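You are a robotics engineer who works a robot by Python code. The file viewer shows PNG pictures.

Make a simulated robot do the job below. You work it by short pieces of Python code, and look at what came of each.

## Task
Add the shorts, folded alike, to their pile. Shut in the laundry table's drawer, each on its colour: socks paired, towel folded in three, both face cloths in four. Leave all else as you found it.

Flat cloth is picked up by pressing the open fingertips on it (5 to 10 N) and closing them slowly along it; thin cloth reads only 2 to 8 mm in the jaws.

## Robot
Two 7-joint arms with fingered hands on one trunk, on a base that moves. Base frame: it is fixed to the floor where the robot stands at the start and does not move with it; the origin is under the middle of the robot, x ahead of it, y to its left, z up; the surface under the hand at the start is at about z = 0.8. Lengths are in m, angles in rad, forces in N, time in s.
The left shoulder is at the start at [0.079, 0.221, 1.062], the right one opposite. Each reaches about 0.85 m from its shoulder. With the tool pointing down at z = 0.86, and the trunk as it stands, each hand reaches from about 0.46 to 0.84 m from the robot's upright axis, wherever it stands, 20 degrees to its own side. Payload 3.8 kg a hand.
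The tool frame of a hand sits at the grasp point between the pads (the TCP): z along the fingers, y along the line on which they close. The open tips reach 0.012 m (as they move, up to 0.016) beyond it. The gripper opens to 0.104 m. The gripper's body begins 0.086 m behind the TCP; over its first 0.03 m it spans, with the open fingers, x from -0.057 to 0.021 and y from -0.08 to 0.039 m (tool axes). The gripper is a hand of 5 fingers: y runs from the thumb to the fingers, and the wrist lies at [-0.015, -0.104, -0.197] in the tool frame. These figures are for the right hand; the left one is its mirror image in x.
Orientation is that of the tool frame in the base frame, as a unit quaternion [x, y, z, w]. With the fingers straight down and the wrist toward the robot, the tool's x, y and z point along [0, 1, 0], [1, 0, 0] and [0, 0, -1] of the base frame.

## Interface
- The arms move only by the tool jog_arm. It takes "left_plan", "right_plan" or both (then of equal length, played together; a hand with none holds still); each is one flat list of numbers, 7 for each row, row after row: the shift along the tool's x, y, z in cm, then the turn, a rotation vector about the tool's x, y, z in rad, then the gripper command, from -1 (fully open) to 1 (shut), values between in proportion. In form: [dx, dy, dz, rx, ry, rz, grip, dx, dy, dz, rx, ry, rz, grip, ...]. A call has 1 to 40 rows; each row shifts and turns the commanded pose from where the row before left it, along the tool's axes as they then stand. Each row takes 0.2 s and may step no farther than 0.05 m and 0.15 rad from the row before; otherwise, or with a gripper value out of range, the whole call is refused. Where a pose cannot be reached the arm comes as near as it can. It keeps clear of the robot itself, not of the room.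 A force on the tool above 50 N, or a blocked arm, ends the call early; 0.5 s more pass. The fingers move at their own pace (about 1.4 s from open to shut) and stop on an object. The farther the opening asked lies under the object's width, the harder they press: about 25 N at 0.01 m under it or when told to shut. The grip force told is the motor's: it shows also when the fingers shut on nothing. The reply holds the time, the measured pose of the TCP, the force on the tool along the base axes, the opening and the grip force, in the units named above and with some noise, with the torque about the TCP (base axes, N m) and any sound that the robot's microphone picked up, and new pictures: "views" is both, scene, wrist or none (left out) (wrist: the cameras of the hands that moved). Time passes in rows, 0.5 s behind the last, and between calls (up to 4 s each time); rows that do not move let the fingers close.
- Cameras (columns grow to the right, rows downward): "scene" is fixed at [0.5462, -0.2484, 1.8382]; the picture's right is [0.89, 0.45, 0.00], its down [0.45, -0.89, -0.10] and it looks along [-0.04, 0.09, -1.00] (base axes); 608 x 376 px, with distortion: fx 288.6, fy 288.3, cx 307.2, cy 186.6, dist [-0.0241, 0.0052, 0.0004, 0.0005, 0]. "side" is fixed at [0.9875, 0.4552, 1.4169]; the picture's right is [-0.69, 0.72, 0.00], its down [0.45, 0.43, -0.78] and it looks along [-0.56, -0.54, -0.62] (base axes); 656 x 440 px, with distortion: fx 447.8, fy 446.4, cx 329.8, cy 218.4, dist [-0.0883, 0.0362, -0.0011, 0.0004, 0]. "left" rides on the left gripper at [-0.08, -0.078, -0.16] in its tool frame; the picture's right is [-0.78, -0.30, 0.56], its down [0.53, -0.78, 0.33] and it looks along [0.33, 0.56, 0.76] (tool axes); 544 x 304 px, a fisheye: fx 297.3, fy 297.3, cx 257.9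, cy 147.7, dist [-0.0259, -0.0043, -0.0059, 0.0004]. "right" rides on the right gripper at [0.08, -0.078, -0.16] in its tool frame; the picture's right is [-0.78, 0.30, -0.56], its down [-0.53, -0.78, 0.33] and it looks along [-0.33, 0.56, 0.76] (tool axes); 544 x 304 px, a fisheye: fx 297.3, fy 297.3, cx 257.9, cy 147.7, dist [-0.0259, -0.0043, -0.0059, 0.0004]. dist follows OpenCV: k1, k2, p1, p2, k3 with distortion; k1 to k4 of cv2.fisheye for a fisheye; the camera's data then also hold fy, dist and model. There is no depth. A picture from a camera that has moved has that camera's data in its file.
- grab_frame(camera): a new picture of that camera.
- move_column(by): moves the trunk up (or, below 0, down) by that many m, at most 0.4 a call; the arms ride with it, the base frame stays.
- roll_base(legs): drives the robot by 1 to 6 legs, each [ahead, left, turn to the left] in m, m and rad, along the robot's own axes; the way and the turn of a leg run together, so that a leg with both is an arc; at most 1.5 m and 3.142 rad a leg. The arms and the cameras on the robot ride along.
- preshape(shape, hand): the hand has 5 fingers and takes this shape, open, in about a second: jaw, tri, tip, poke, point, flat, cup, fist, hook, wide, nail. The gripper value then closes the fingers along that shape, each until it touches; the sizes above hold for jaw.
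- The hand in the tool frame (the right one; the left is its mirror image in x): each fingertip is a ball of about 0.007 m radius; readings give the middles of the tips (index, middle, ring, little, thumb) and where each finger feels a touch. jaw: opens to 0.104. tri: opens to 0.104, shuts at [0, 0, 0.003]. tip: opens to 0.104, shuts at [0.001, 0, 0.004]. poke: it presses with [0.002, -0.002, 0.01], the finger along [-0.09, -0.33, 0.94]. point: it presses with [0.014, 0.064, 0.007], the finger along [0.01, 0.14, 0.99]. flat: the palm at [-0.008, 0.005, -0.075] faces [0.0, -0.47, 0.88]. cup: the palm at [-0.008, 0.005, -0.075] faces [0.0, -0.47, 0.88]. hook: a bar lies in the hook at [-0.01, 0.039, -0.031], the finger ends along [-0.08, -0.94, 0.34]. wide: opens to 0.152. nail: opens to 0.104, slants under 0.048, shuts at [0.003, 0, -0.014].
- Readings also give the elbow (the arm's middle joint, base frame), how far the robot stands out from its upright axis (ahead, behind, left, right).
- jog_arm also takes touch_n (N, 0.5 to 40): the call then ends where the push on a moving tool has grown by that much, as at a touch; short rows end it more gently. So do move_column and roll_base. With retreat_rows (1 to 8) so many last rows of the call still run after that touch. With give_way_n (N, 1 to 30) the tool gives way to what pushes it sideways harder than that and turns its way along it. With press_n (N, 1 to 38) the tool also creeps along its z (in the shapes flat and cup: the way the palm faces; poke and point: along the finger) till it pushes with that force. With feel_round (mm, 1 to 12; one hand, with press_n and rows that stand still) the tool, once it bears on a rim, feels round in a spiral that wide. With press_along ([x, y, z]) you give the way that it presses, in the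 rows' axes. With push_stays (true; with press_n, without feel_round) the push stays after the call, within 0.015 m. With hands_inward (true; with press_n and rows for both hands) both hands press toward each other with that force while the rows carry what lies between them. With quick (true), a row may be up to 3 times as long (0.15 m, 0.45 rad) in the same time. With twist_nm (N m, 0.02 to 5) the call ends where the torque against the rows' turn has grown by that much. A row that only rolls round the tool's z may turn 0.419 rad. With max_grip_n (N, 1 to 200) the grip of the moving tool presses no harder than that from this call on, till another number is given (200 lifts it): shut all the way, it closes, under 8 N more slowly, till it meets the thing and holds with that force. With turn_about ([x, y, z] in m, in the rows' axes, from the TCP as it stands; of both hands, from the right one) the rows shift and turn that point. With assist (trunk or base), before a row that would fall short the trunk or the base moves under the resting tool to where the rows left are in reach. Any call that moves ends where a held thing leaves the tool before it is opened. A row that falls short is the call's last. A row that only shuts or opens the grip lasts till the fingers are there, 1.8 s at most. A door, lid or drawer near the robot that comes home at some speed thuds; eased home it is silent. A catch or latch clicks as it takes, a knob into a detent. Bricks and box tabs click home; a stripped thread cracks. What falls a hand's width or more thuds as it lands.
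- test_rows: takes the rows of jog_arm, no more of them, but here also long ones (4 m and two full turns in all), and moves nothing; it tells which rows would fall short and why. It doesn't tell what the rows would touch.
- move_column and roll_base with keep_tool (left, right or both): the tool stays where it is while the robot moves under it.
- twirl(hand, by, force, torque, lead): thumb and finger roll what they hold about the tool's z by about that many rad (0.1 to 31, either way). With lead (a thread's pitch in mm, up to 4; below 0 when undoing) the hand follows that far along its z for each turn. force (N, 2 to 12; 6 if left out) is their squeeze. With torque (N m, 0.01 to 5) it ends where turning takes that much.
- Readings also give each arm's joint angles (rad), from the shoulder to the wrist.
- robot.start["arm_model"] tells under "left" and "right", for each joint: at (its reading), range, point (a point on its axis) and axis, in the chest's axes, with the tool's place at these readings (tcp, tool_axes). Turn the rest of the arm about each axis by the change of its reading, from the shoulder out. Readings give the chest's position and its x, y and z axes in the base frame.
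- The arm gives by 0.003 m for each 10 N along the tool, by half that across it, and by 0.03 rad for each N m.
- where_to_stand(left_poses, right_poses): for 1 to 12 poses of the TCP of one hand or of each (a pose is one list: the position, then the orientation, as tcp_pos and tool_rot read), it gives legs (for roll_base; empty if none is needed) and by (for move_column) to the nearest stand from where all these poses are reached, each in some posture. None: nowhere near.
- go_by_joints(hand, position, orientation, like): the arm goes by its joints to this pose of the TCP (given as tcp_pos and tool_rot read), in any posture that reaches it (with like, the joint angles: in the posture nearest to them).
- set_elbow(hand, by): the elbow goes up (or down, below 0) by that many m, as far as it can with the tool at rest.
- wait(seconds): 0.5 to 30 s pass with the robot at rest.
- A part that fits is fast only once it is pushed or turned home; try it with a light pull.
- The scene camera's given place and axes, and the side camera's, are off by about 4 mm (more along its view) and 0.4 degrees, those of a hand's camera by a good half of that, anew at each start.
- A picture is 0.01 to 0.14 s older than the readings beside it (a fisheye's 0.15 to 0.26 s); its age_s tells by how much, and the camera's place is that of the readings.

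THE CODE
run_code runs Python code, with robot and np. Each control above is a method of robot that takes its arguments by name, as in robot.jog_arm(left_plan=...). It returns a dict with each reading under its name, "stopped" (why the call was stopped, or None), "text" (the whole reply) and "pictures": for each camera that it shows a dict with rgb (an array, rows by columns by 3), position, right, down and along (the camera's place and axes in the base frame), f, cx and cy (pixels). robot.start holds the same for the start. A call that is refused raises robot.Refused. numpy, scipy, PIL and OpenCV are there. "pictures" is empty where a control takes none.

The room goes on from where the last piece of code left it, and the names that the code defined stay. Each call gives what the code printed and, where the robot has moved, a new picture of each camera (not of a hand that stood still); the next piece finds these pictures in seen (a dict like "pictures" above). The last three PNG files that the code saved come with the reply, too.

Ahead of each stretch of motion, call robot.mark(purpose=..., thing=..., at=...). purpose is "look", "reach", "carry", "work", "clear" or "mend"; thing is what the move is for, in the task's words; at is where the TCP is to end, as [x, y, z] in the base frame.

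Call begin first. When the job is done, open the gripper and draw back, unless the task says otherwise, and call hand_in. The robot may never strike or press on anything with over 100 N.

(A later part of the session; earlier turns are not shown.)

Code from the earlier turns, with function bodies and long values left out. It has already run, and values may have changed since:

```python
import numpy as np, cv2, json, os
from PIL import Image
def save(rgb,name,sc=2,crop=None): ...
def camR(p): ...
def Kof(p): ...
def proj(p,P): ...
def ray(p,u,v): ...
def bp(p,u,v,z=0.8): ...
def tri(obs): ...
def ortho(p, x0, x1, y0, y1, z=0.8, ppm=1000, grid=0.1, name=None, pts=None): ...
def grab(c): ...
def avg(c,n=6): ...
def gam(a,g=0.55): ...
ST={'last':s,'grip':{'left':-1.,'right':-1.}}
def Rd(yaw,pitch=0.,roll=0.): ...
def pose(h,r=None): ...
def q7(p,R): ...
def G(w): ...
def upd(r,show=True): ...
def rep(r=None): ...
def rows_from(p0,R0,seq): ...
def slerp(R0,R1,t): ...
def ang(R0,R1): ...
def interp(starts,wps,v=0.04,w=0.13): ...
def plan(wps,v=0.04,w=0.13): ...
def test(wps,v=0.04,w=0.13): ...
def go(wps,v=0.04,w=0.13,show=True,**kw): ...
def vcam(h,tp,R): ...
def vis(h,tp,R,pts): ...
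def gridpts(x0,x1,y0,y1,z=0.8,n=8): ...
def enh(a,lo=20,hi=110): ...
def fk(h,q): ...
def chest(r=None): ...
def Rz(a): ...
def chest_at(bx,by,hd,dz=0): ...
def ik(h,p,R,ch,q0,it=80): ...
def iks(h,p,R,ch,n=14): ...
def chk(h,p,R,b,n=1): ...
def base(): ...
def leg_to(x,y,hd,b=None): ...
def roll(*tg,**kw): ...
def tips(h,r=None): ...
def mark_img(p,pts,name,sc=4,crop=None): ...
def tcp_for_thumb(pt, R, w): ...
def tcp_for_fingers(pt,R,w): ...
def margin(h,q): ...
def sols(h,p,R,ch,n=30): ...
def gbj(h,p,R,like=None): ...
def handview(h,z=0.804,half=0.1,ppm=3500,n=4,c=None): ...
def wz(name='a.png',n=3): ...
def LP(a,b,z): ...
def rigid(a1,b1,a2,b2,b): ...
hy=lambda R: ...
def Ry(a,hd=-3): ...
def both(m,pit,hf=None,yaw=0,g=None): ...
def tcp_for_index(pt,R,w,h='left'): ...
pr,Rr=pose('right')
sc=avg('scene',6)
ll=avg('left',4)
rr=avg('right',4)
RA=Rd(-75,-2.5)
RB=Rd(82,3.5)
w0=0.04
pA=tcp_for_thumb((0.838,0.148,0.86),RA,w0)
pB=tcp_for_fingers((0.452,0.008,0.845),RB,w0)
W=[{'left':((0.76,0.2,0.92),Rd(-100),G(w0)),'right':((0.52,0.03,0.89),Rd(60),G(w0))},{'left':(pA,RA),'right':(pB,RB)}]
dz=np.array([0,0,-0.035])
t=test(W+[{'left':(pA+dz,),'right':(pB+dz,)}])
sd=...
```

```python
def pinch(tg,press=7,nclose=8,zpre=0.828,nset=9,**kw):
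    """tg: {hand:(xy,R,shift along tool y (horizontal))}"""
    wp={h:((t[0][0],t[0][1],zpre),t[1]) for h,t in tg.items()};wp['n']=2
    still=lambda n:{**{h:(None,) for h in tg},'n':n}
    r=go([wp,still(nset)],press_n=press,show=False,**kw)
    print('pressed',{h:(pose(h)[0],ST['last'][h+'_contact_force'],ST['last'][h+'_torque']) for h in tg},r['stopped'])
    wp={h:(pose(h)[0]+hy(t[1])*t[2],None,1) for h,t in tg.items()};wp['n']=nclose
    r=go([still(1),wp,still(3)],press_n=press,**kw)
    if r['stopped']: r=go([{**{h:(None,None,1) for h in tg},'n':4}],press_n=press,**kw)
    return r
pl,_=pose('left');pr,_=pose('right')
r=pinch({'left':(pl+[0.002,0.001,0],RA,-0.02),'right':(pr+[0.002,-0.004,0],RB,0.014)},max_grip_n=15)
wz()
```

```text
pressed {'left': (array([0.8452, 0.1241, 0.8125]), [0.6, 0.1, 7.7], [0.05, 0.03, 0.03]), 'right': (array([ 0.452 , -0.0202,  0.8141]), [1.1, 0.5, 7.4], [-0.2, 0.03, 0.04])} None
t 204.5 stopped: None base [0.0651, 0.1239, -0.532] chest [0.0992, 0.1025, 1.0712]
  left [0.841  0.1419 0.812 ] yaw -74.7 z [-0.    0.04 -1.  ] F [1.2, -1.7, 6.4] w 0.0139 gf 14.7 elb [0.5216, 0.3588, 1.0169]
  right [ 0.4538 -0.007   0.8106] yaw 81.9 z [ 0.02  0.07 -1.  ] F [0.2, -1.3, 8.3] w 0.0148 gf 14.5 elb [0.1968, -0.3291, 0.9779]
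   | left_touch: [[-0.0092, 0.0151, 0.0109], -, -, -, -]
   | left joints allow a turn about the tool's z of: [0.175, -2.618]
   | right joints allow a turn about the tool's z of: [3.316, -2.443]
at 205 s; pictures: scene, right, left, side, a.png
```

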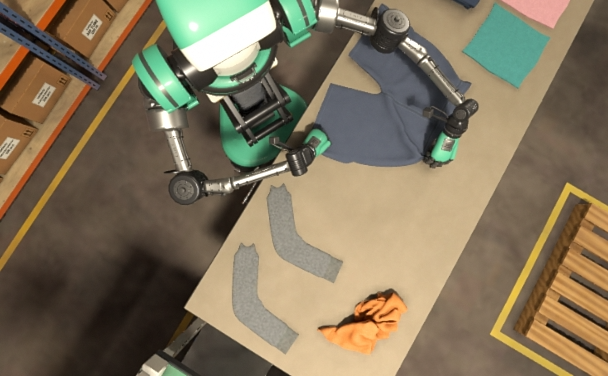

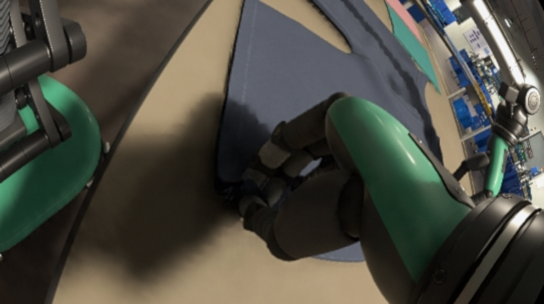

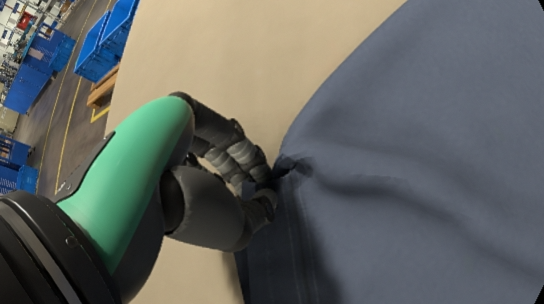

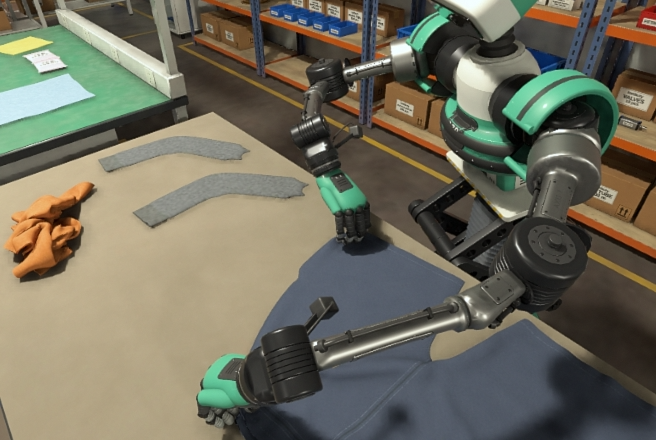

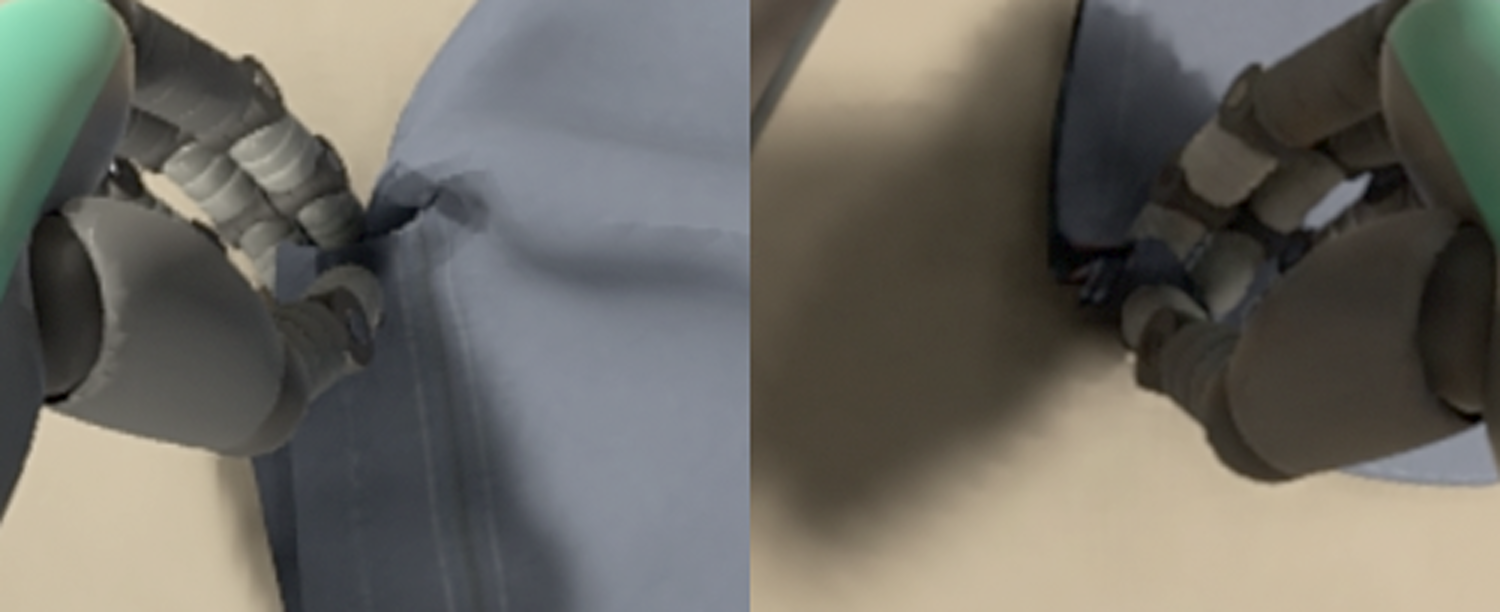

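```python
u_=np.array([1,-0.008,0]);n_=np.array([0.008,1,0]);O_=np.array([0.6,0.293,0.0])
pl,Rl=pose('left');pr,Rr=pose('right')
aA,bA=(pl-O_)@u_,(pl-O_)@n_; aB,bB=(pr-O_)@u_,(pr-O_)@n_
print(aA,bA,aB,bB)
W=[{'left':(LP(aA,bA+0.004,0.835),RA),'right':(LP(aB,bB+0.01,0.85),RB)},
   {'left':(LP(aA+0.002,-0.128,0.875),),'right':(LP(aB+0.002,-0.245,0.93),)},
   {'left':(LP(aA+0.003,-0.102,0.903),),'right':(LP(aB+0.003,-0.18,1.0),)}]
t=test(W)
if 'every row' in t['text']:
    robot.mark(purpose='work',thing='shorts, right half over the left',at=list(LP(aA,-bA,0.83)))
    r=go(W,v=0.025)
    wz()
```

```text
0.2422088 -0.14917199999999997 -0.14379999999999998 -0.3011696
every row is in reach
left fingertips at the last pose, as now bent (base frame): [[0.843, 0.174, 0.895], [0.859, 0.18, 0.895], [0.875, 0.186, 0.897], [0.89, 0.188, 0.91], [0.842, 0.191, 0.9]]
right fingertips at the last pose, as now bent (base frame): [[0.453, 0.129, 0.993], [0.47, 0.127, 0.994], [0.486, 0.122, 0.996], [0.502, 0.121, 1.008], [0.456, 0.112, 0.995]]
t 207.2 stopped: None base [0.0651, 0.1239, -0.532] chest [0.0999, 0.1018, 1.0712]
  left [0.845  0.1911 0.899 ] yaw -74.7 z [-0.02  0.05 -1.  ] F [-0.8, 0.3, -0.4] w 0.0099 gf 15.0 elb [0.5216, 0.3708, 1.0495]
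  right [0.4583 0.1148 0.9941] yaw 82.4 z [ 0.    0.05 -1.  ] F [0.0, -0.3, -0.3] w 0.0088 gf 14.8 elb [0.2776, -0.2519, 1.0747]
   | left joints allow a turn about the tool's z of: [0.175, -2.793]
   | right joints allow a turn about the tool's z of: [2.793, -1.396]
at 208 s; pictures: scene, right, left, side, a.png
```

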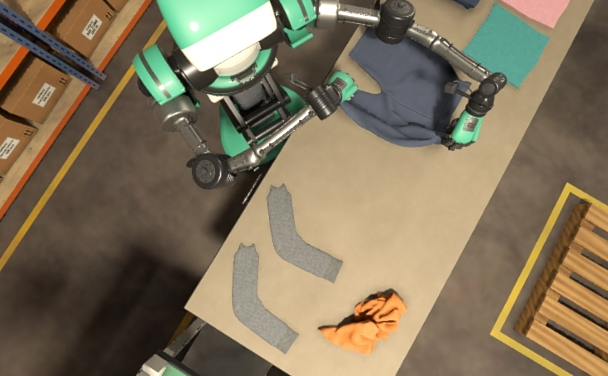

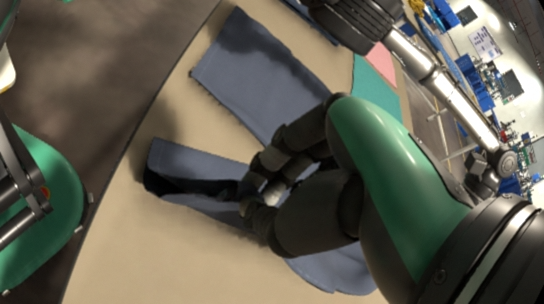

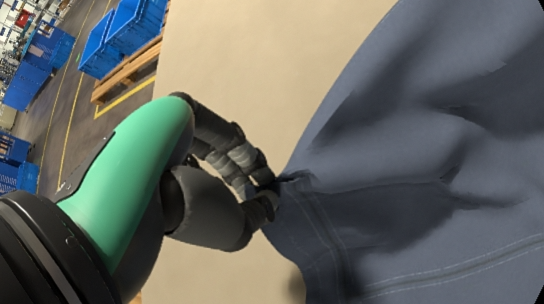

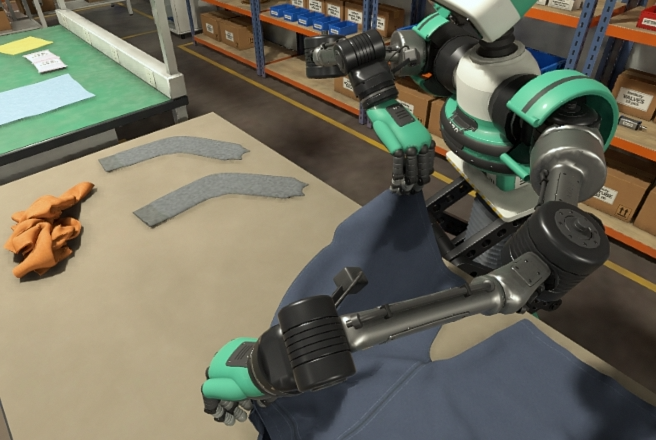

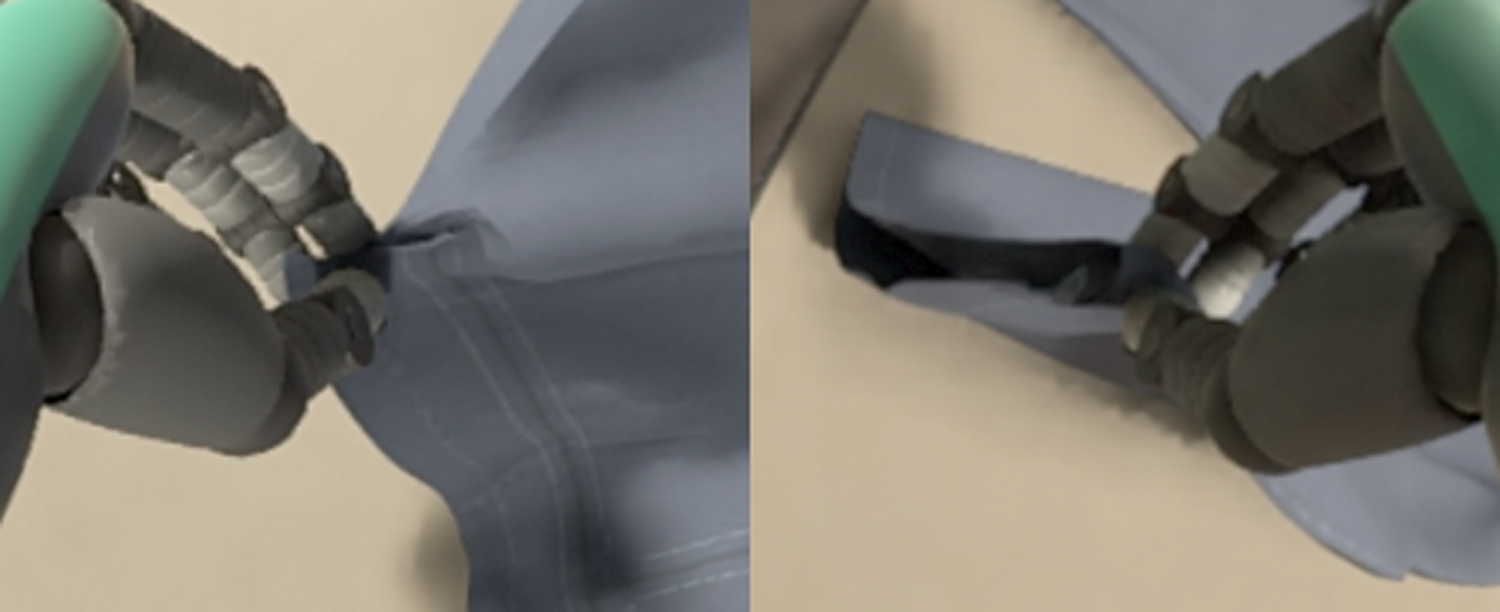

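```python
pl,Rl=pose('left');pr,Rr=pose('right')
r=go([{'left':(pl+[0.016,0,0.004],),'right':(pr+[-0.006,0,0.002],),'n':3}])
a1=pose('left')[0];b1=pose('right')[0];print(np.linalg.norm(a1-b1))
A2=LP((a1-O_)@u_,0.108,0.9);B2=LP((b1-O_)@u_,0.172,0.995)
b2=rigid(a1,b1,A2,B2,base());print(b2)
if abs(ST['last']['left_contact_force'][0])<4:
    r=roll(b2)
    for h in('left','right'): p=pose(h)[0]-O_; print(h,p@u_,p@n_)
    sc=avg('scene',4)
    ortho(sc,0.33,0.95,0.05,0.7,z=0.805,ppm=1500,grid=0.05,name='a.png',pts=[pose('left')[0],pose('right')[0]])
    a,l3=handview('left',z=0.805,half=0.15,ppm=2400,c=(0.82,0.40)); b,r3b=handview('right',z=0.805,half=0.15,ppm=2400,c=(0.48,0.54))
    Image.fromarray(gam(np.hstack([a,b]),0.7)).save('b.png')
```

```text
t 208.9 stopped: None base [0.0651, 0.1239, -0.532] chest [0.0997, 0.1019, 1.0712]
  left [0.8597 0.1883 0.9017] yaw -74.8 z [-0.02  0.05 -1.  ] F [-1.3, -0.4, -0.5] w 0.0099 gf 15.3 elb [0.5318, 0.3452, 1.0551]
  right [0.4503 0.1181 0.996 ] yaw 82.4 z [ 0.    0.05 -1.  ] F [0.4, -0.2, -1.7] w 0.0088 gf 15.0 elb [0.2786, -0.2536, 1.0765]
   | left joints allow a turn about the tool's z of: [0.0, -2.618]
   | right joints allow a turn about the tool's z of: [2.793, -1.396]
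0.4259447029838498
(np.float64(0.09018287319777374), np.float64(0.5977434543293969), np.float64(-49.56655833139676))
t 212.6 stopped: None base [0.0892, 0.5958, -0.867] chest [0.1159, 0.5636, 1.0713]
  left [0.8641 0.3995 0.8996] yaw -93.9 z [-0.    0.05 -1.  ] F [-1.4, -0.4, -0.4] w 0.0099 gf 14.8 elb [0.5995, 0.6503, 1.0566]
  right [0.4526 0.4644 0.997 ] yaw 63.4 z [ 0.02  0.05 -1.  ] F [0.4, -0.5, -0.6] w 0.0086 gf 14.5 elb [0.1681, 0.1705, 1.0741]
left 0.263248 0.10861280000000004
right -0.14877119999999996 0.1702208
at 213 s; pictures: scene, right, left, side, a.png, b.png
```

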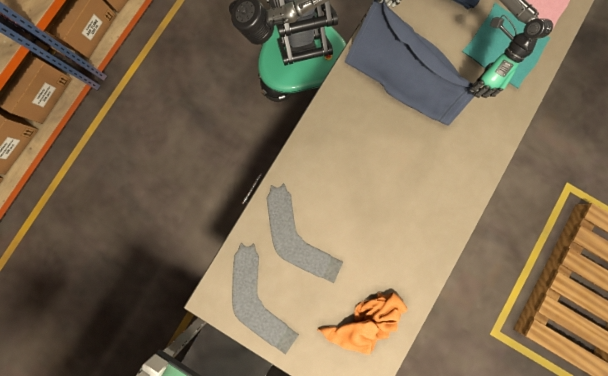

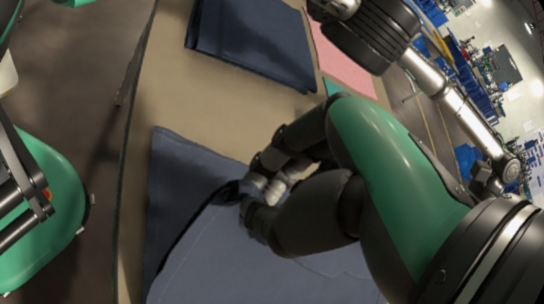

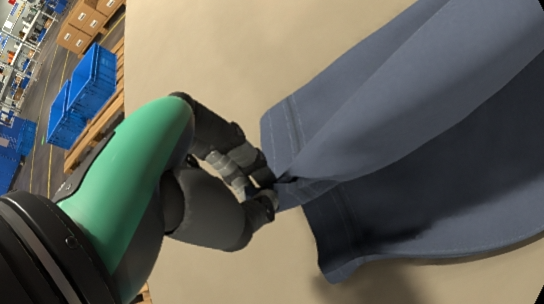

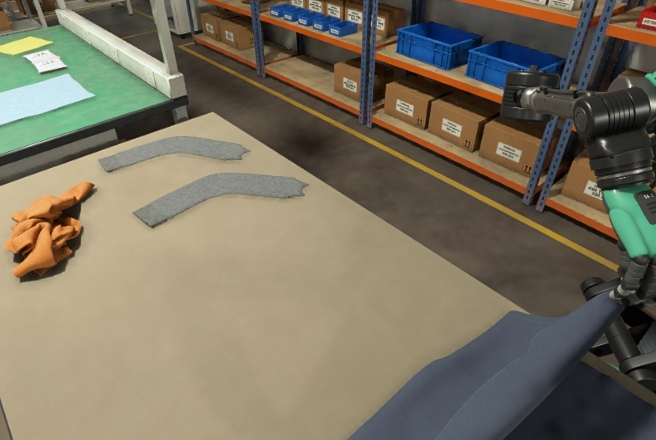

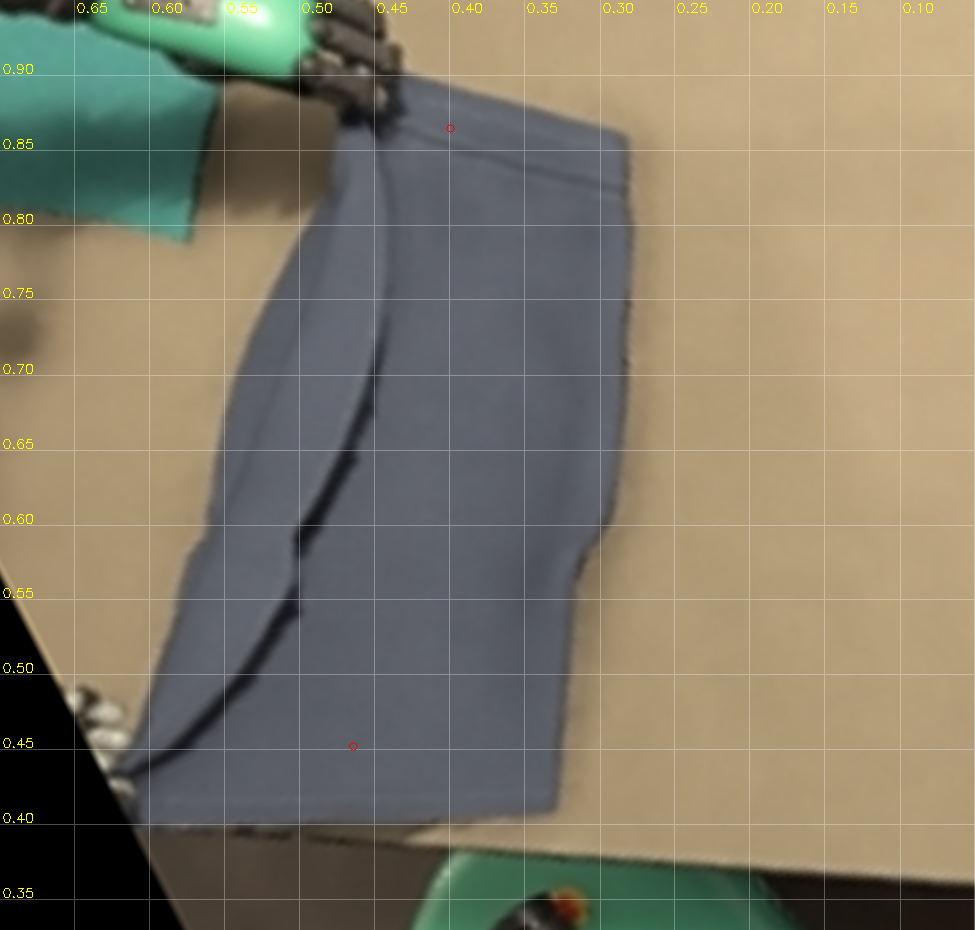

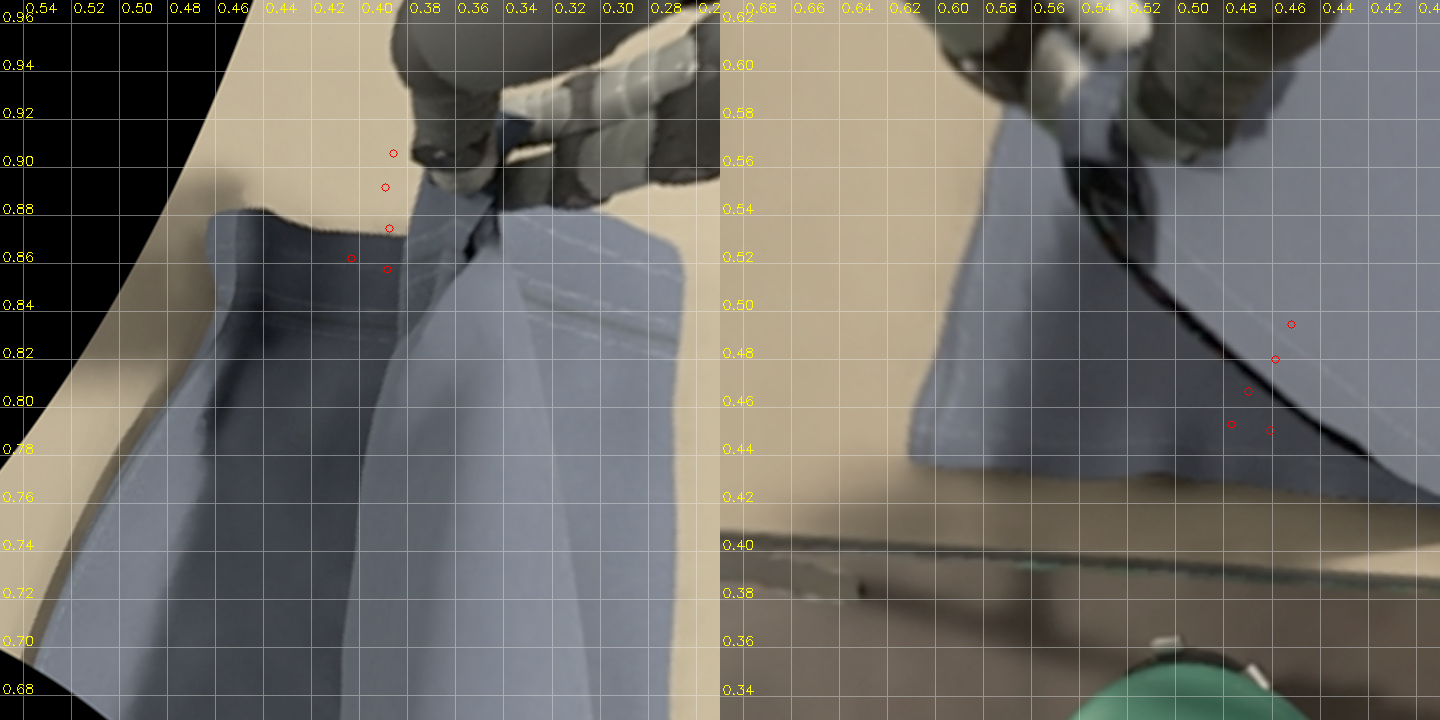

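```python
for pit in(-28,-20,-12):
    W=[{'left':((0.860,0.425,0.868),Rd(-96,25)),'right':((0.456,0.535,0.925),Rd(70,pit/2))},
       {'left':((0.856,0.445,0.836),Rd(-98,48)),'right':((0.461,0.582,0.836),Rd(78,pit))}]
    t=test(W)
    if 'every row' in t['text']: break
if 'every row' in t['text']:
    r=go(W,v=0.022)
    wz('b.png')
    sc=avg('scene',4)
    ortho(sc,0.33,0.95,0.05,0.7,z=0.81,ppm=1500,grid=0.05,name='a.png',pts=[pose('left')[0],pose('right')[0]])
```

```text
right hand would fall short: row 2 (row 2: joint 2 at its end (1 is at the shoulder); short by 0.04 m and 0.105 rad; no clear posture reaches the last pose from here; it does with the base 0.0 m ahead and 0.1 to the left; it does with the tool turned by [0.262, -0.052, 0.0] rad about the base axes; with assist the robot looks for a place from which the rows are in reach)
left fingertips at the last pose, as now bent (base frame): [[0.849, 0.434, 0.844], [0.865, 0.434, 0.844], [0.882, 0.435, 0.843], [0.898, 0.442, 0.853], [0.853, 0.447, 0.835]]
right fingertips at the last pose, as now bent (base frame): [[0.458, 0.591, 0.827], [0.474, 0.588, 0.827], [0.489, 0.582, 0.832], [0.506, 0.585, 0.842], [0.46, 0.578, 0.837]]
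right hand would fall short: row 2 (row 2: joint 2 at its end (1 is at the shoulder); short by 0.013 m and 0.035 rad; no clear posture reaches the last pose from here; it does with the base 0.0 m ahead and 0.1 to the left; it does with the tool turned by [0.209, 0.14, -0.07] rad about the base axes; with assist the robot looks for a place from which the rows are in reach)
left fingertips at the last pose, as now bent (base frame): [[0.849, 0.434, 0.844], [0.865, 0.434, 0.844], [0.882, 0.435, 0.843], [0.898, 0.442, 0.853], [0.853, 0.447, 0.835]]
right fingertips at the last pose, as now bent (base frame): [[0.458, 0.592, 0.828], [0.474, 0.589, 0.828], [0.489, 0.583, 0.833], [0.506, 0.584, 0.844], [0.46, 0.578, 0.836]]
every row is in reach
left fingertips at the last pose, as now bent (base frame): [[0.849, 0.434, 0.844], [0.865, 0.434, 0.844], [0.882, 0.435, 0.843], [0.898, 0.442, 0.853], [0.853, 0.447, 0.835]]
right fingertips at the last pose, as now bent (base frame): [[0.458, 0.593, 0.83], [0.474, 0.59, 0.83], [0.489, 0.583, 0.834], [0.505, 0.583, 0.845], [0.46, 0.578, 0.836]]
t 215.4 stopped: None base [0.0891, 0.5956, -0.867] chest [0.1164, 0.5647, 1.0696]
  left [0.8537 0.4444 0.8357] yaw -97.9 z [-0.1  -0.74 -0.67] F [-0.6, 0.4, -0.2] w 0.0097 gf 15.1 elb [0.5795, 0.7126, 0.9568]
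  right [0.46   0.582  0.8329] yaw 78.2 z [-0.04 -0.2  -0.98] F [1.1, -0.8, -0.6] w 0.0069 gf 15.2 elb [0.244, 0.2763, 1.0604]
   | left joints allow a turn about the tool's z of: [0.0, -1.222]
   | right joints allow a turn about the tool's z of: [0.873, -0.175]
at 216 s; pictures: scene, right, left, side, b.png, a.png
```

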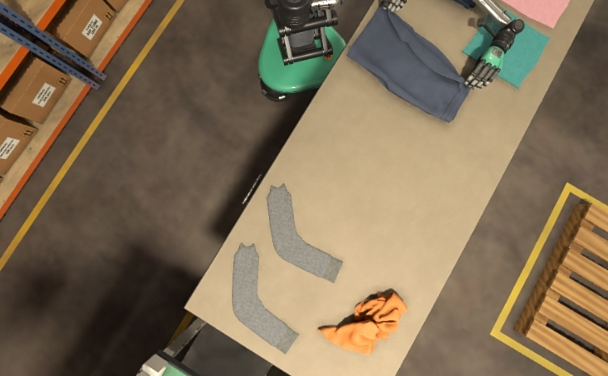

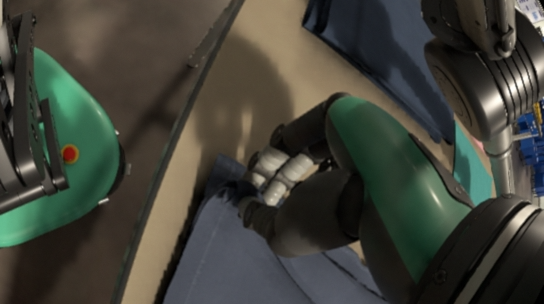

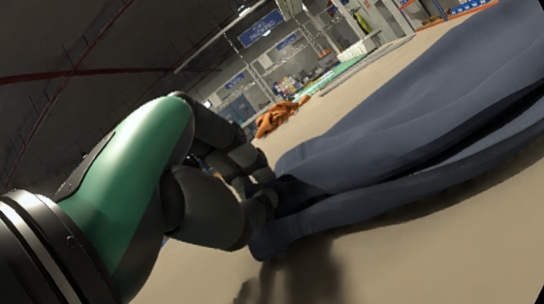

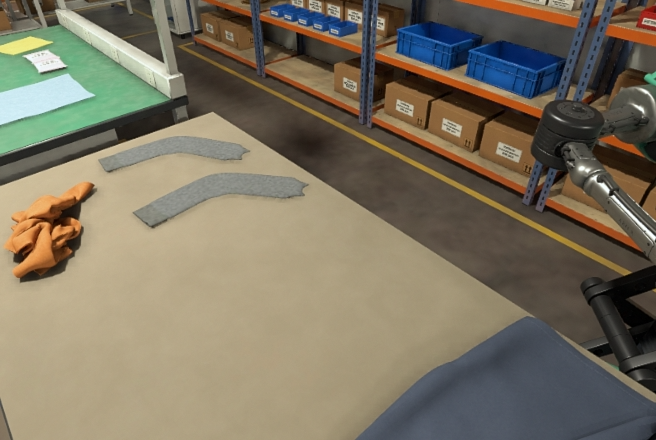

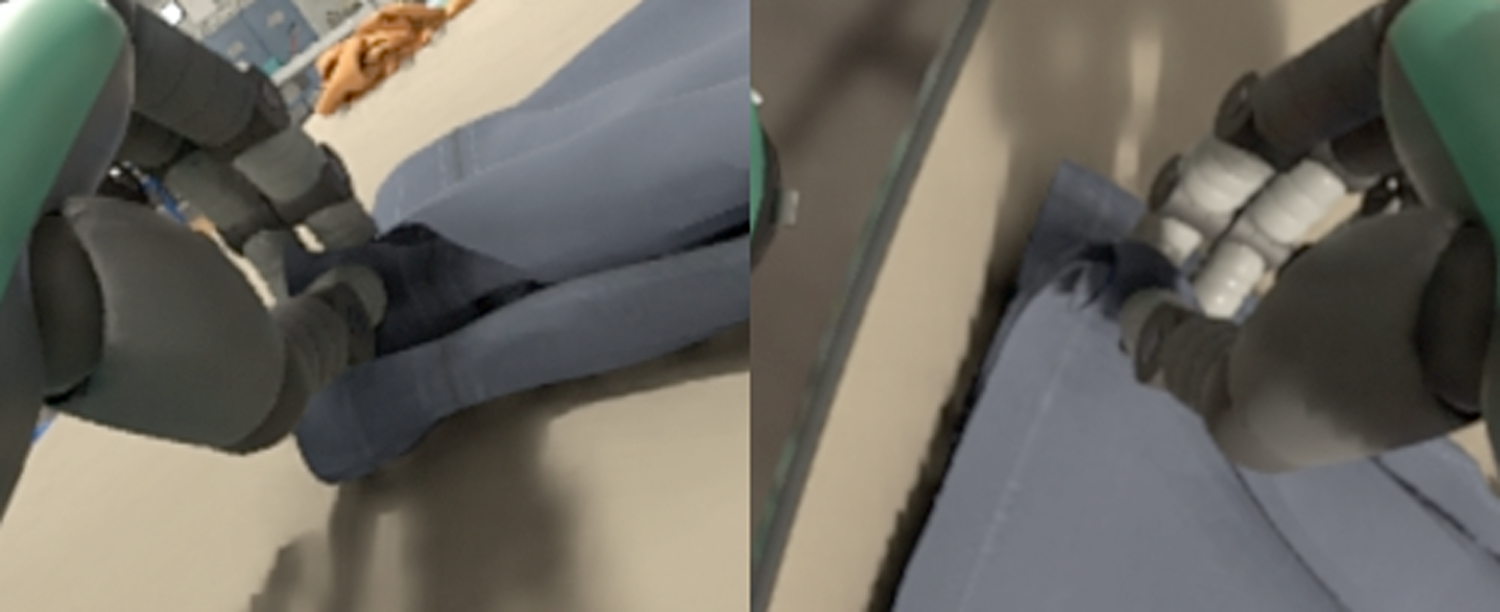

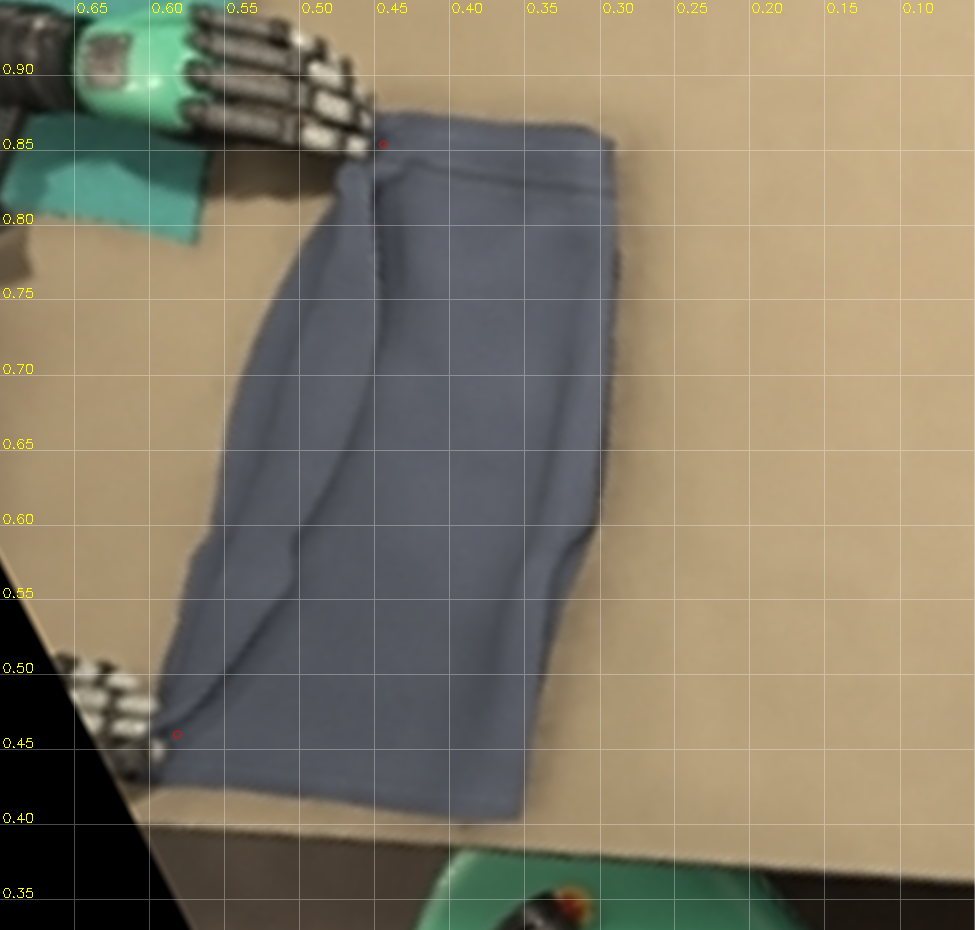

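```python
robot.mark(purpose='clear',thing='shorts',at=[0.86,0.49,0.88])
pl,Rl=pose('left');pr,Rr=pose('right')
W=[{'left':(pl+[0,0.003,0.01],None,G(0.036)),'right':(pr+[0,-0.002,0.0],Rd(76,-6),G(0.04)),'n':4},
   {'left':(pl+[0.003,0.04,0.04],Rd(-95,35)),'right':(pr+[0,0.0,0.04],Rd(72,0)),'n':3}]
r=go(W)
wz('b.png')
sc=avg('scene',4)
ortho(sc,0.33,0.95,0.05,0.7,z=0.81,ppm=1500,grid=0.05,name='a.png')
```

```text
t 217.4 stopped: None base [0.0891, 0.5956, -0.867] chest [0.1162, 0.5646, 1.0695]
  left [0.8586 0.4851 0.8773] yaw -95.0 z [-0.06 -0.57 -0.82] F [0.4, 0.0, 0.0] w 0.0339 gf 0.0 elb [0.575, 0.772, 0.9872]
  right [0.4613 0.5808 0.8761] yaw 71.9 z [-0.  0. -1.] F [-0.4, 0.4, -0.5] w 0.0388 gf 0.1 elb [0.2234, 0.2335, 1.0544]
   | left joints allow a turn about the tool's z of: [0.349, -2.094]
   | right joints allow a turn about the tool's z of: [0.873, -0.524]
at 217 s; pictures: scene, right, left, side, b.png, a.png
```

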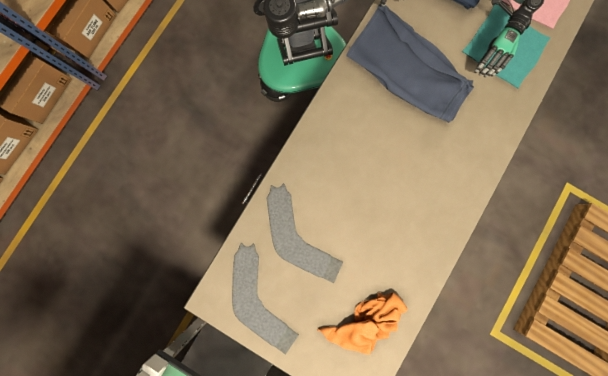

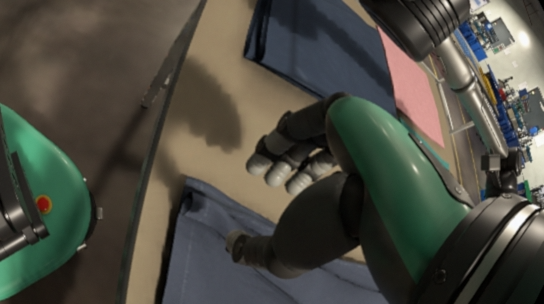

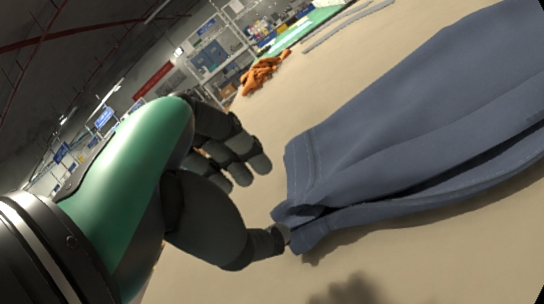

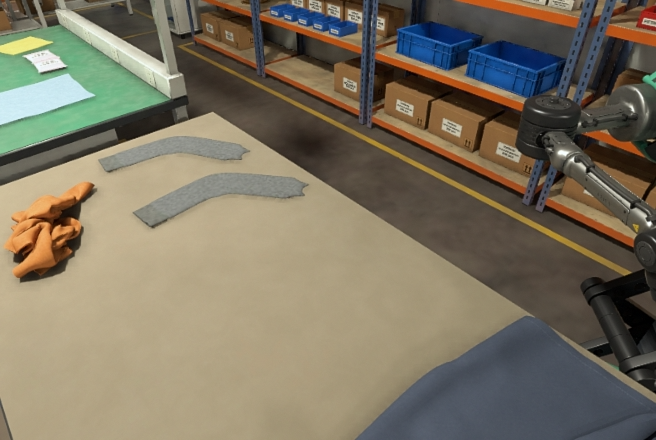

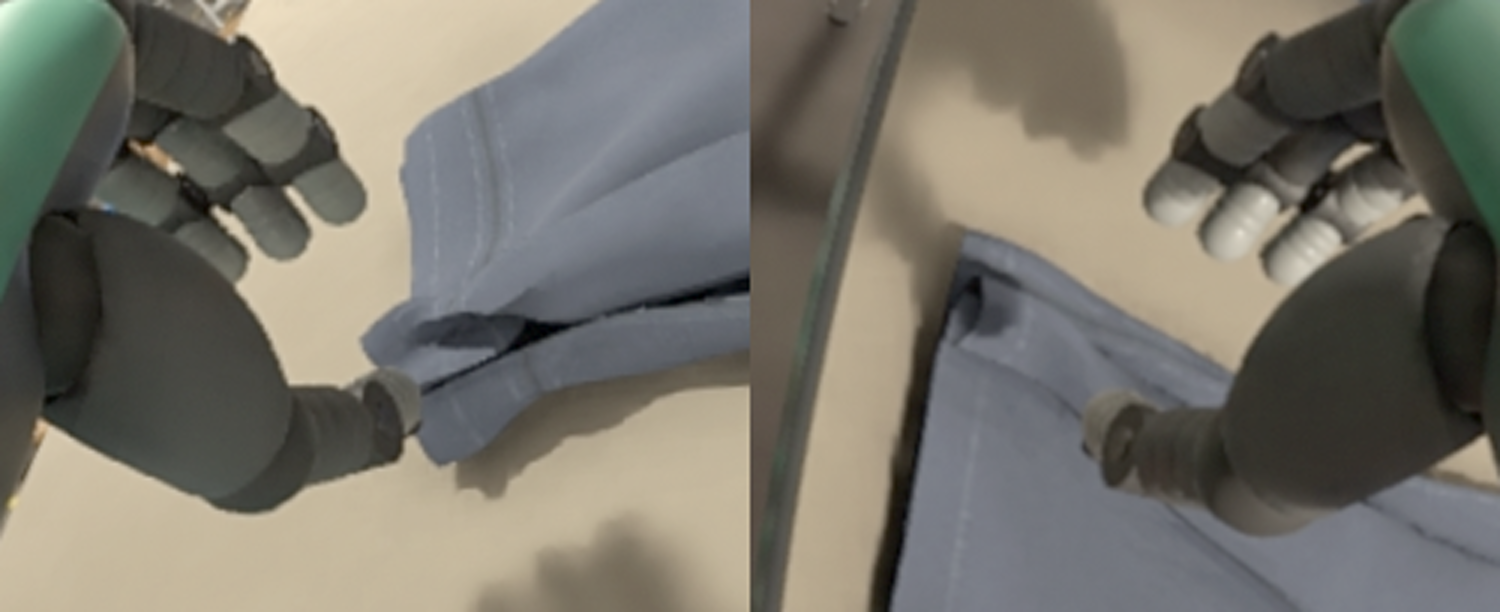

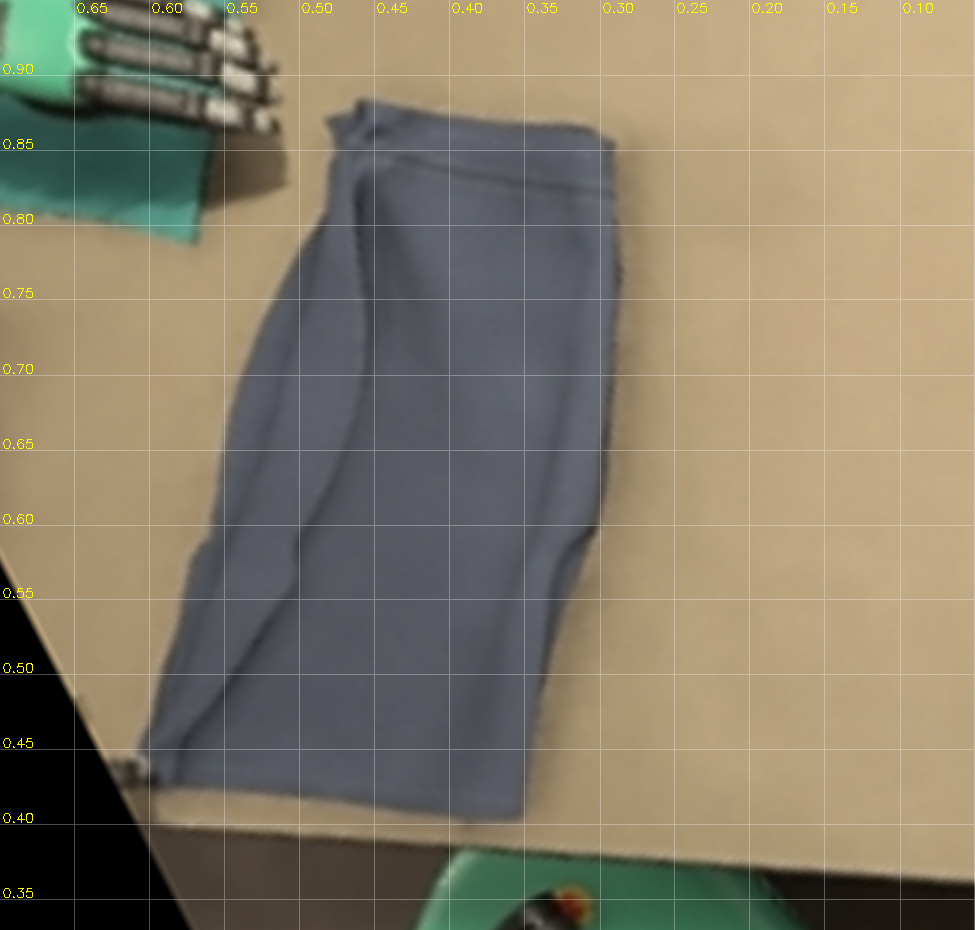

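```python
robot.mark(purpose='work',thing='shorts, smooth the rim out',at=[0.66,0.62,0.83])
Rb=Rd(-100,-22);wb=0.06
def tcp_mid(pt,R,w): return np.array(pt)-R@np.array([0.003,w/2+0.007,0.004])
zb=0.8195
W=[{'left':(tcp_mid((0.72,0.44,0.87),Rb,wb),Rd(-98,-5),G(wb)),'right':((0.40,0.42,0.93),Rd(45),G(0.05))},
   {'left':(tcp_mid((0.655,0.435,0.835),Rb,wb),Rb)},{'left':(tcp_mid((0.655,0.445,zb),Rb,wb),),'v':0.012}]
W2=[{'left':(tcp_mid((0.667,0.52,zb),Rb,wb),)},{'left':(tcp_mid((0.675,0.56,zb+0.006),Rb,wb),)},{'left':(tcp_mid((0.68,0.605,zb+0.004),Rb,wb),)},{'left':(tcp_mid((0.68,0.63,0.87),Rb,wb),),'v':0.03}]
t=test(W+W2)
if 'every row' in t['text']:
    r=go(W+[dict(v=0.015,**w_) if 'v' not in w_ else w_ for w_ in W2],v=0.035)
    sc=avg('scene',4)
    ortho(sc,0.33,0.95,0.05,0.7,z=0.81,ppm=1500,grid=0.05,name='a.png')
    ll=avg('left',3);save(gam(ll['rgb'],0.6),'b.png',2.5)
```

```text
every row is in reach
left fingertips at the last pose, as now bent (base frame): [[0.672, 0.642, 0.874], [0.689, 0.639, 0.874], [0.705, 0.634, 0.877], [0.718, 0.625, 0.888], [0.686, 0.687, 0.894]]
right fingertips at the last pose, as now bent (base frame): [[0.414, 0.445, 0.925], [0.426, 0.433, 0.925], [0.438, 0.422, 0.929], [0.45, 0.412, 0.941], [0.379, 0.402, 0.926]]
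t 223.1 stopped: None base [0.0891, 0.5956, -0.867] chest [0.1155, 0.5654, 1.0723]
  left [0.6814 0.6613 0.8865] yaw -99.9 z [ 0.07  0.37 -0.93] F [0.0, -0.4, 0.1] w 0.0598 gf 0.0 elb [0.4621, 0.9039, 1.1691]
  right [0.3996 0.4223 0.9278] yaw 45.1 z [ 0. -0. -1.] F [0.7, -0.4, 0.0] w 0.0487 gf 0.1 elb [0.0879, 0.1232, 1.0958]
   | left joints allow a turn about the tool's z of: [1.047, -3.491]
   | right joints allow a turn about the tool's z of: [2.967, -2.967]
at 223 s; pictures: scene, right, left, side, a.png, b.png
```

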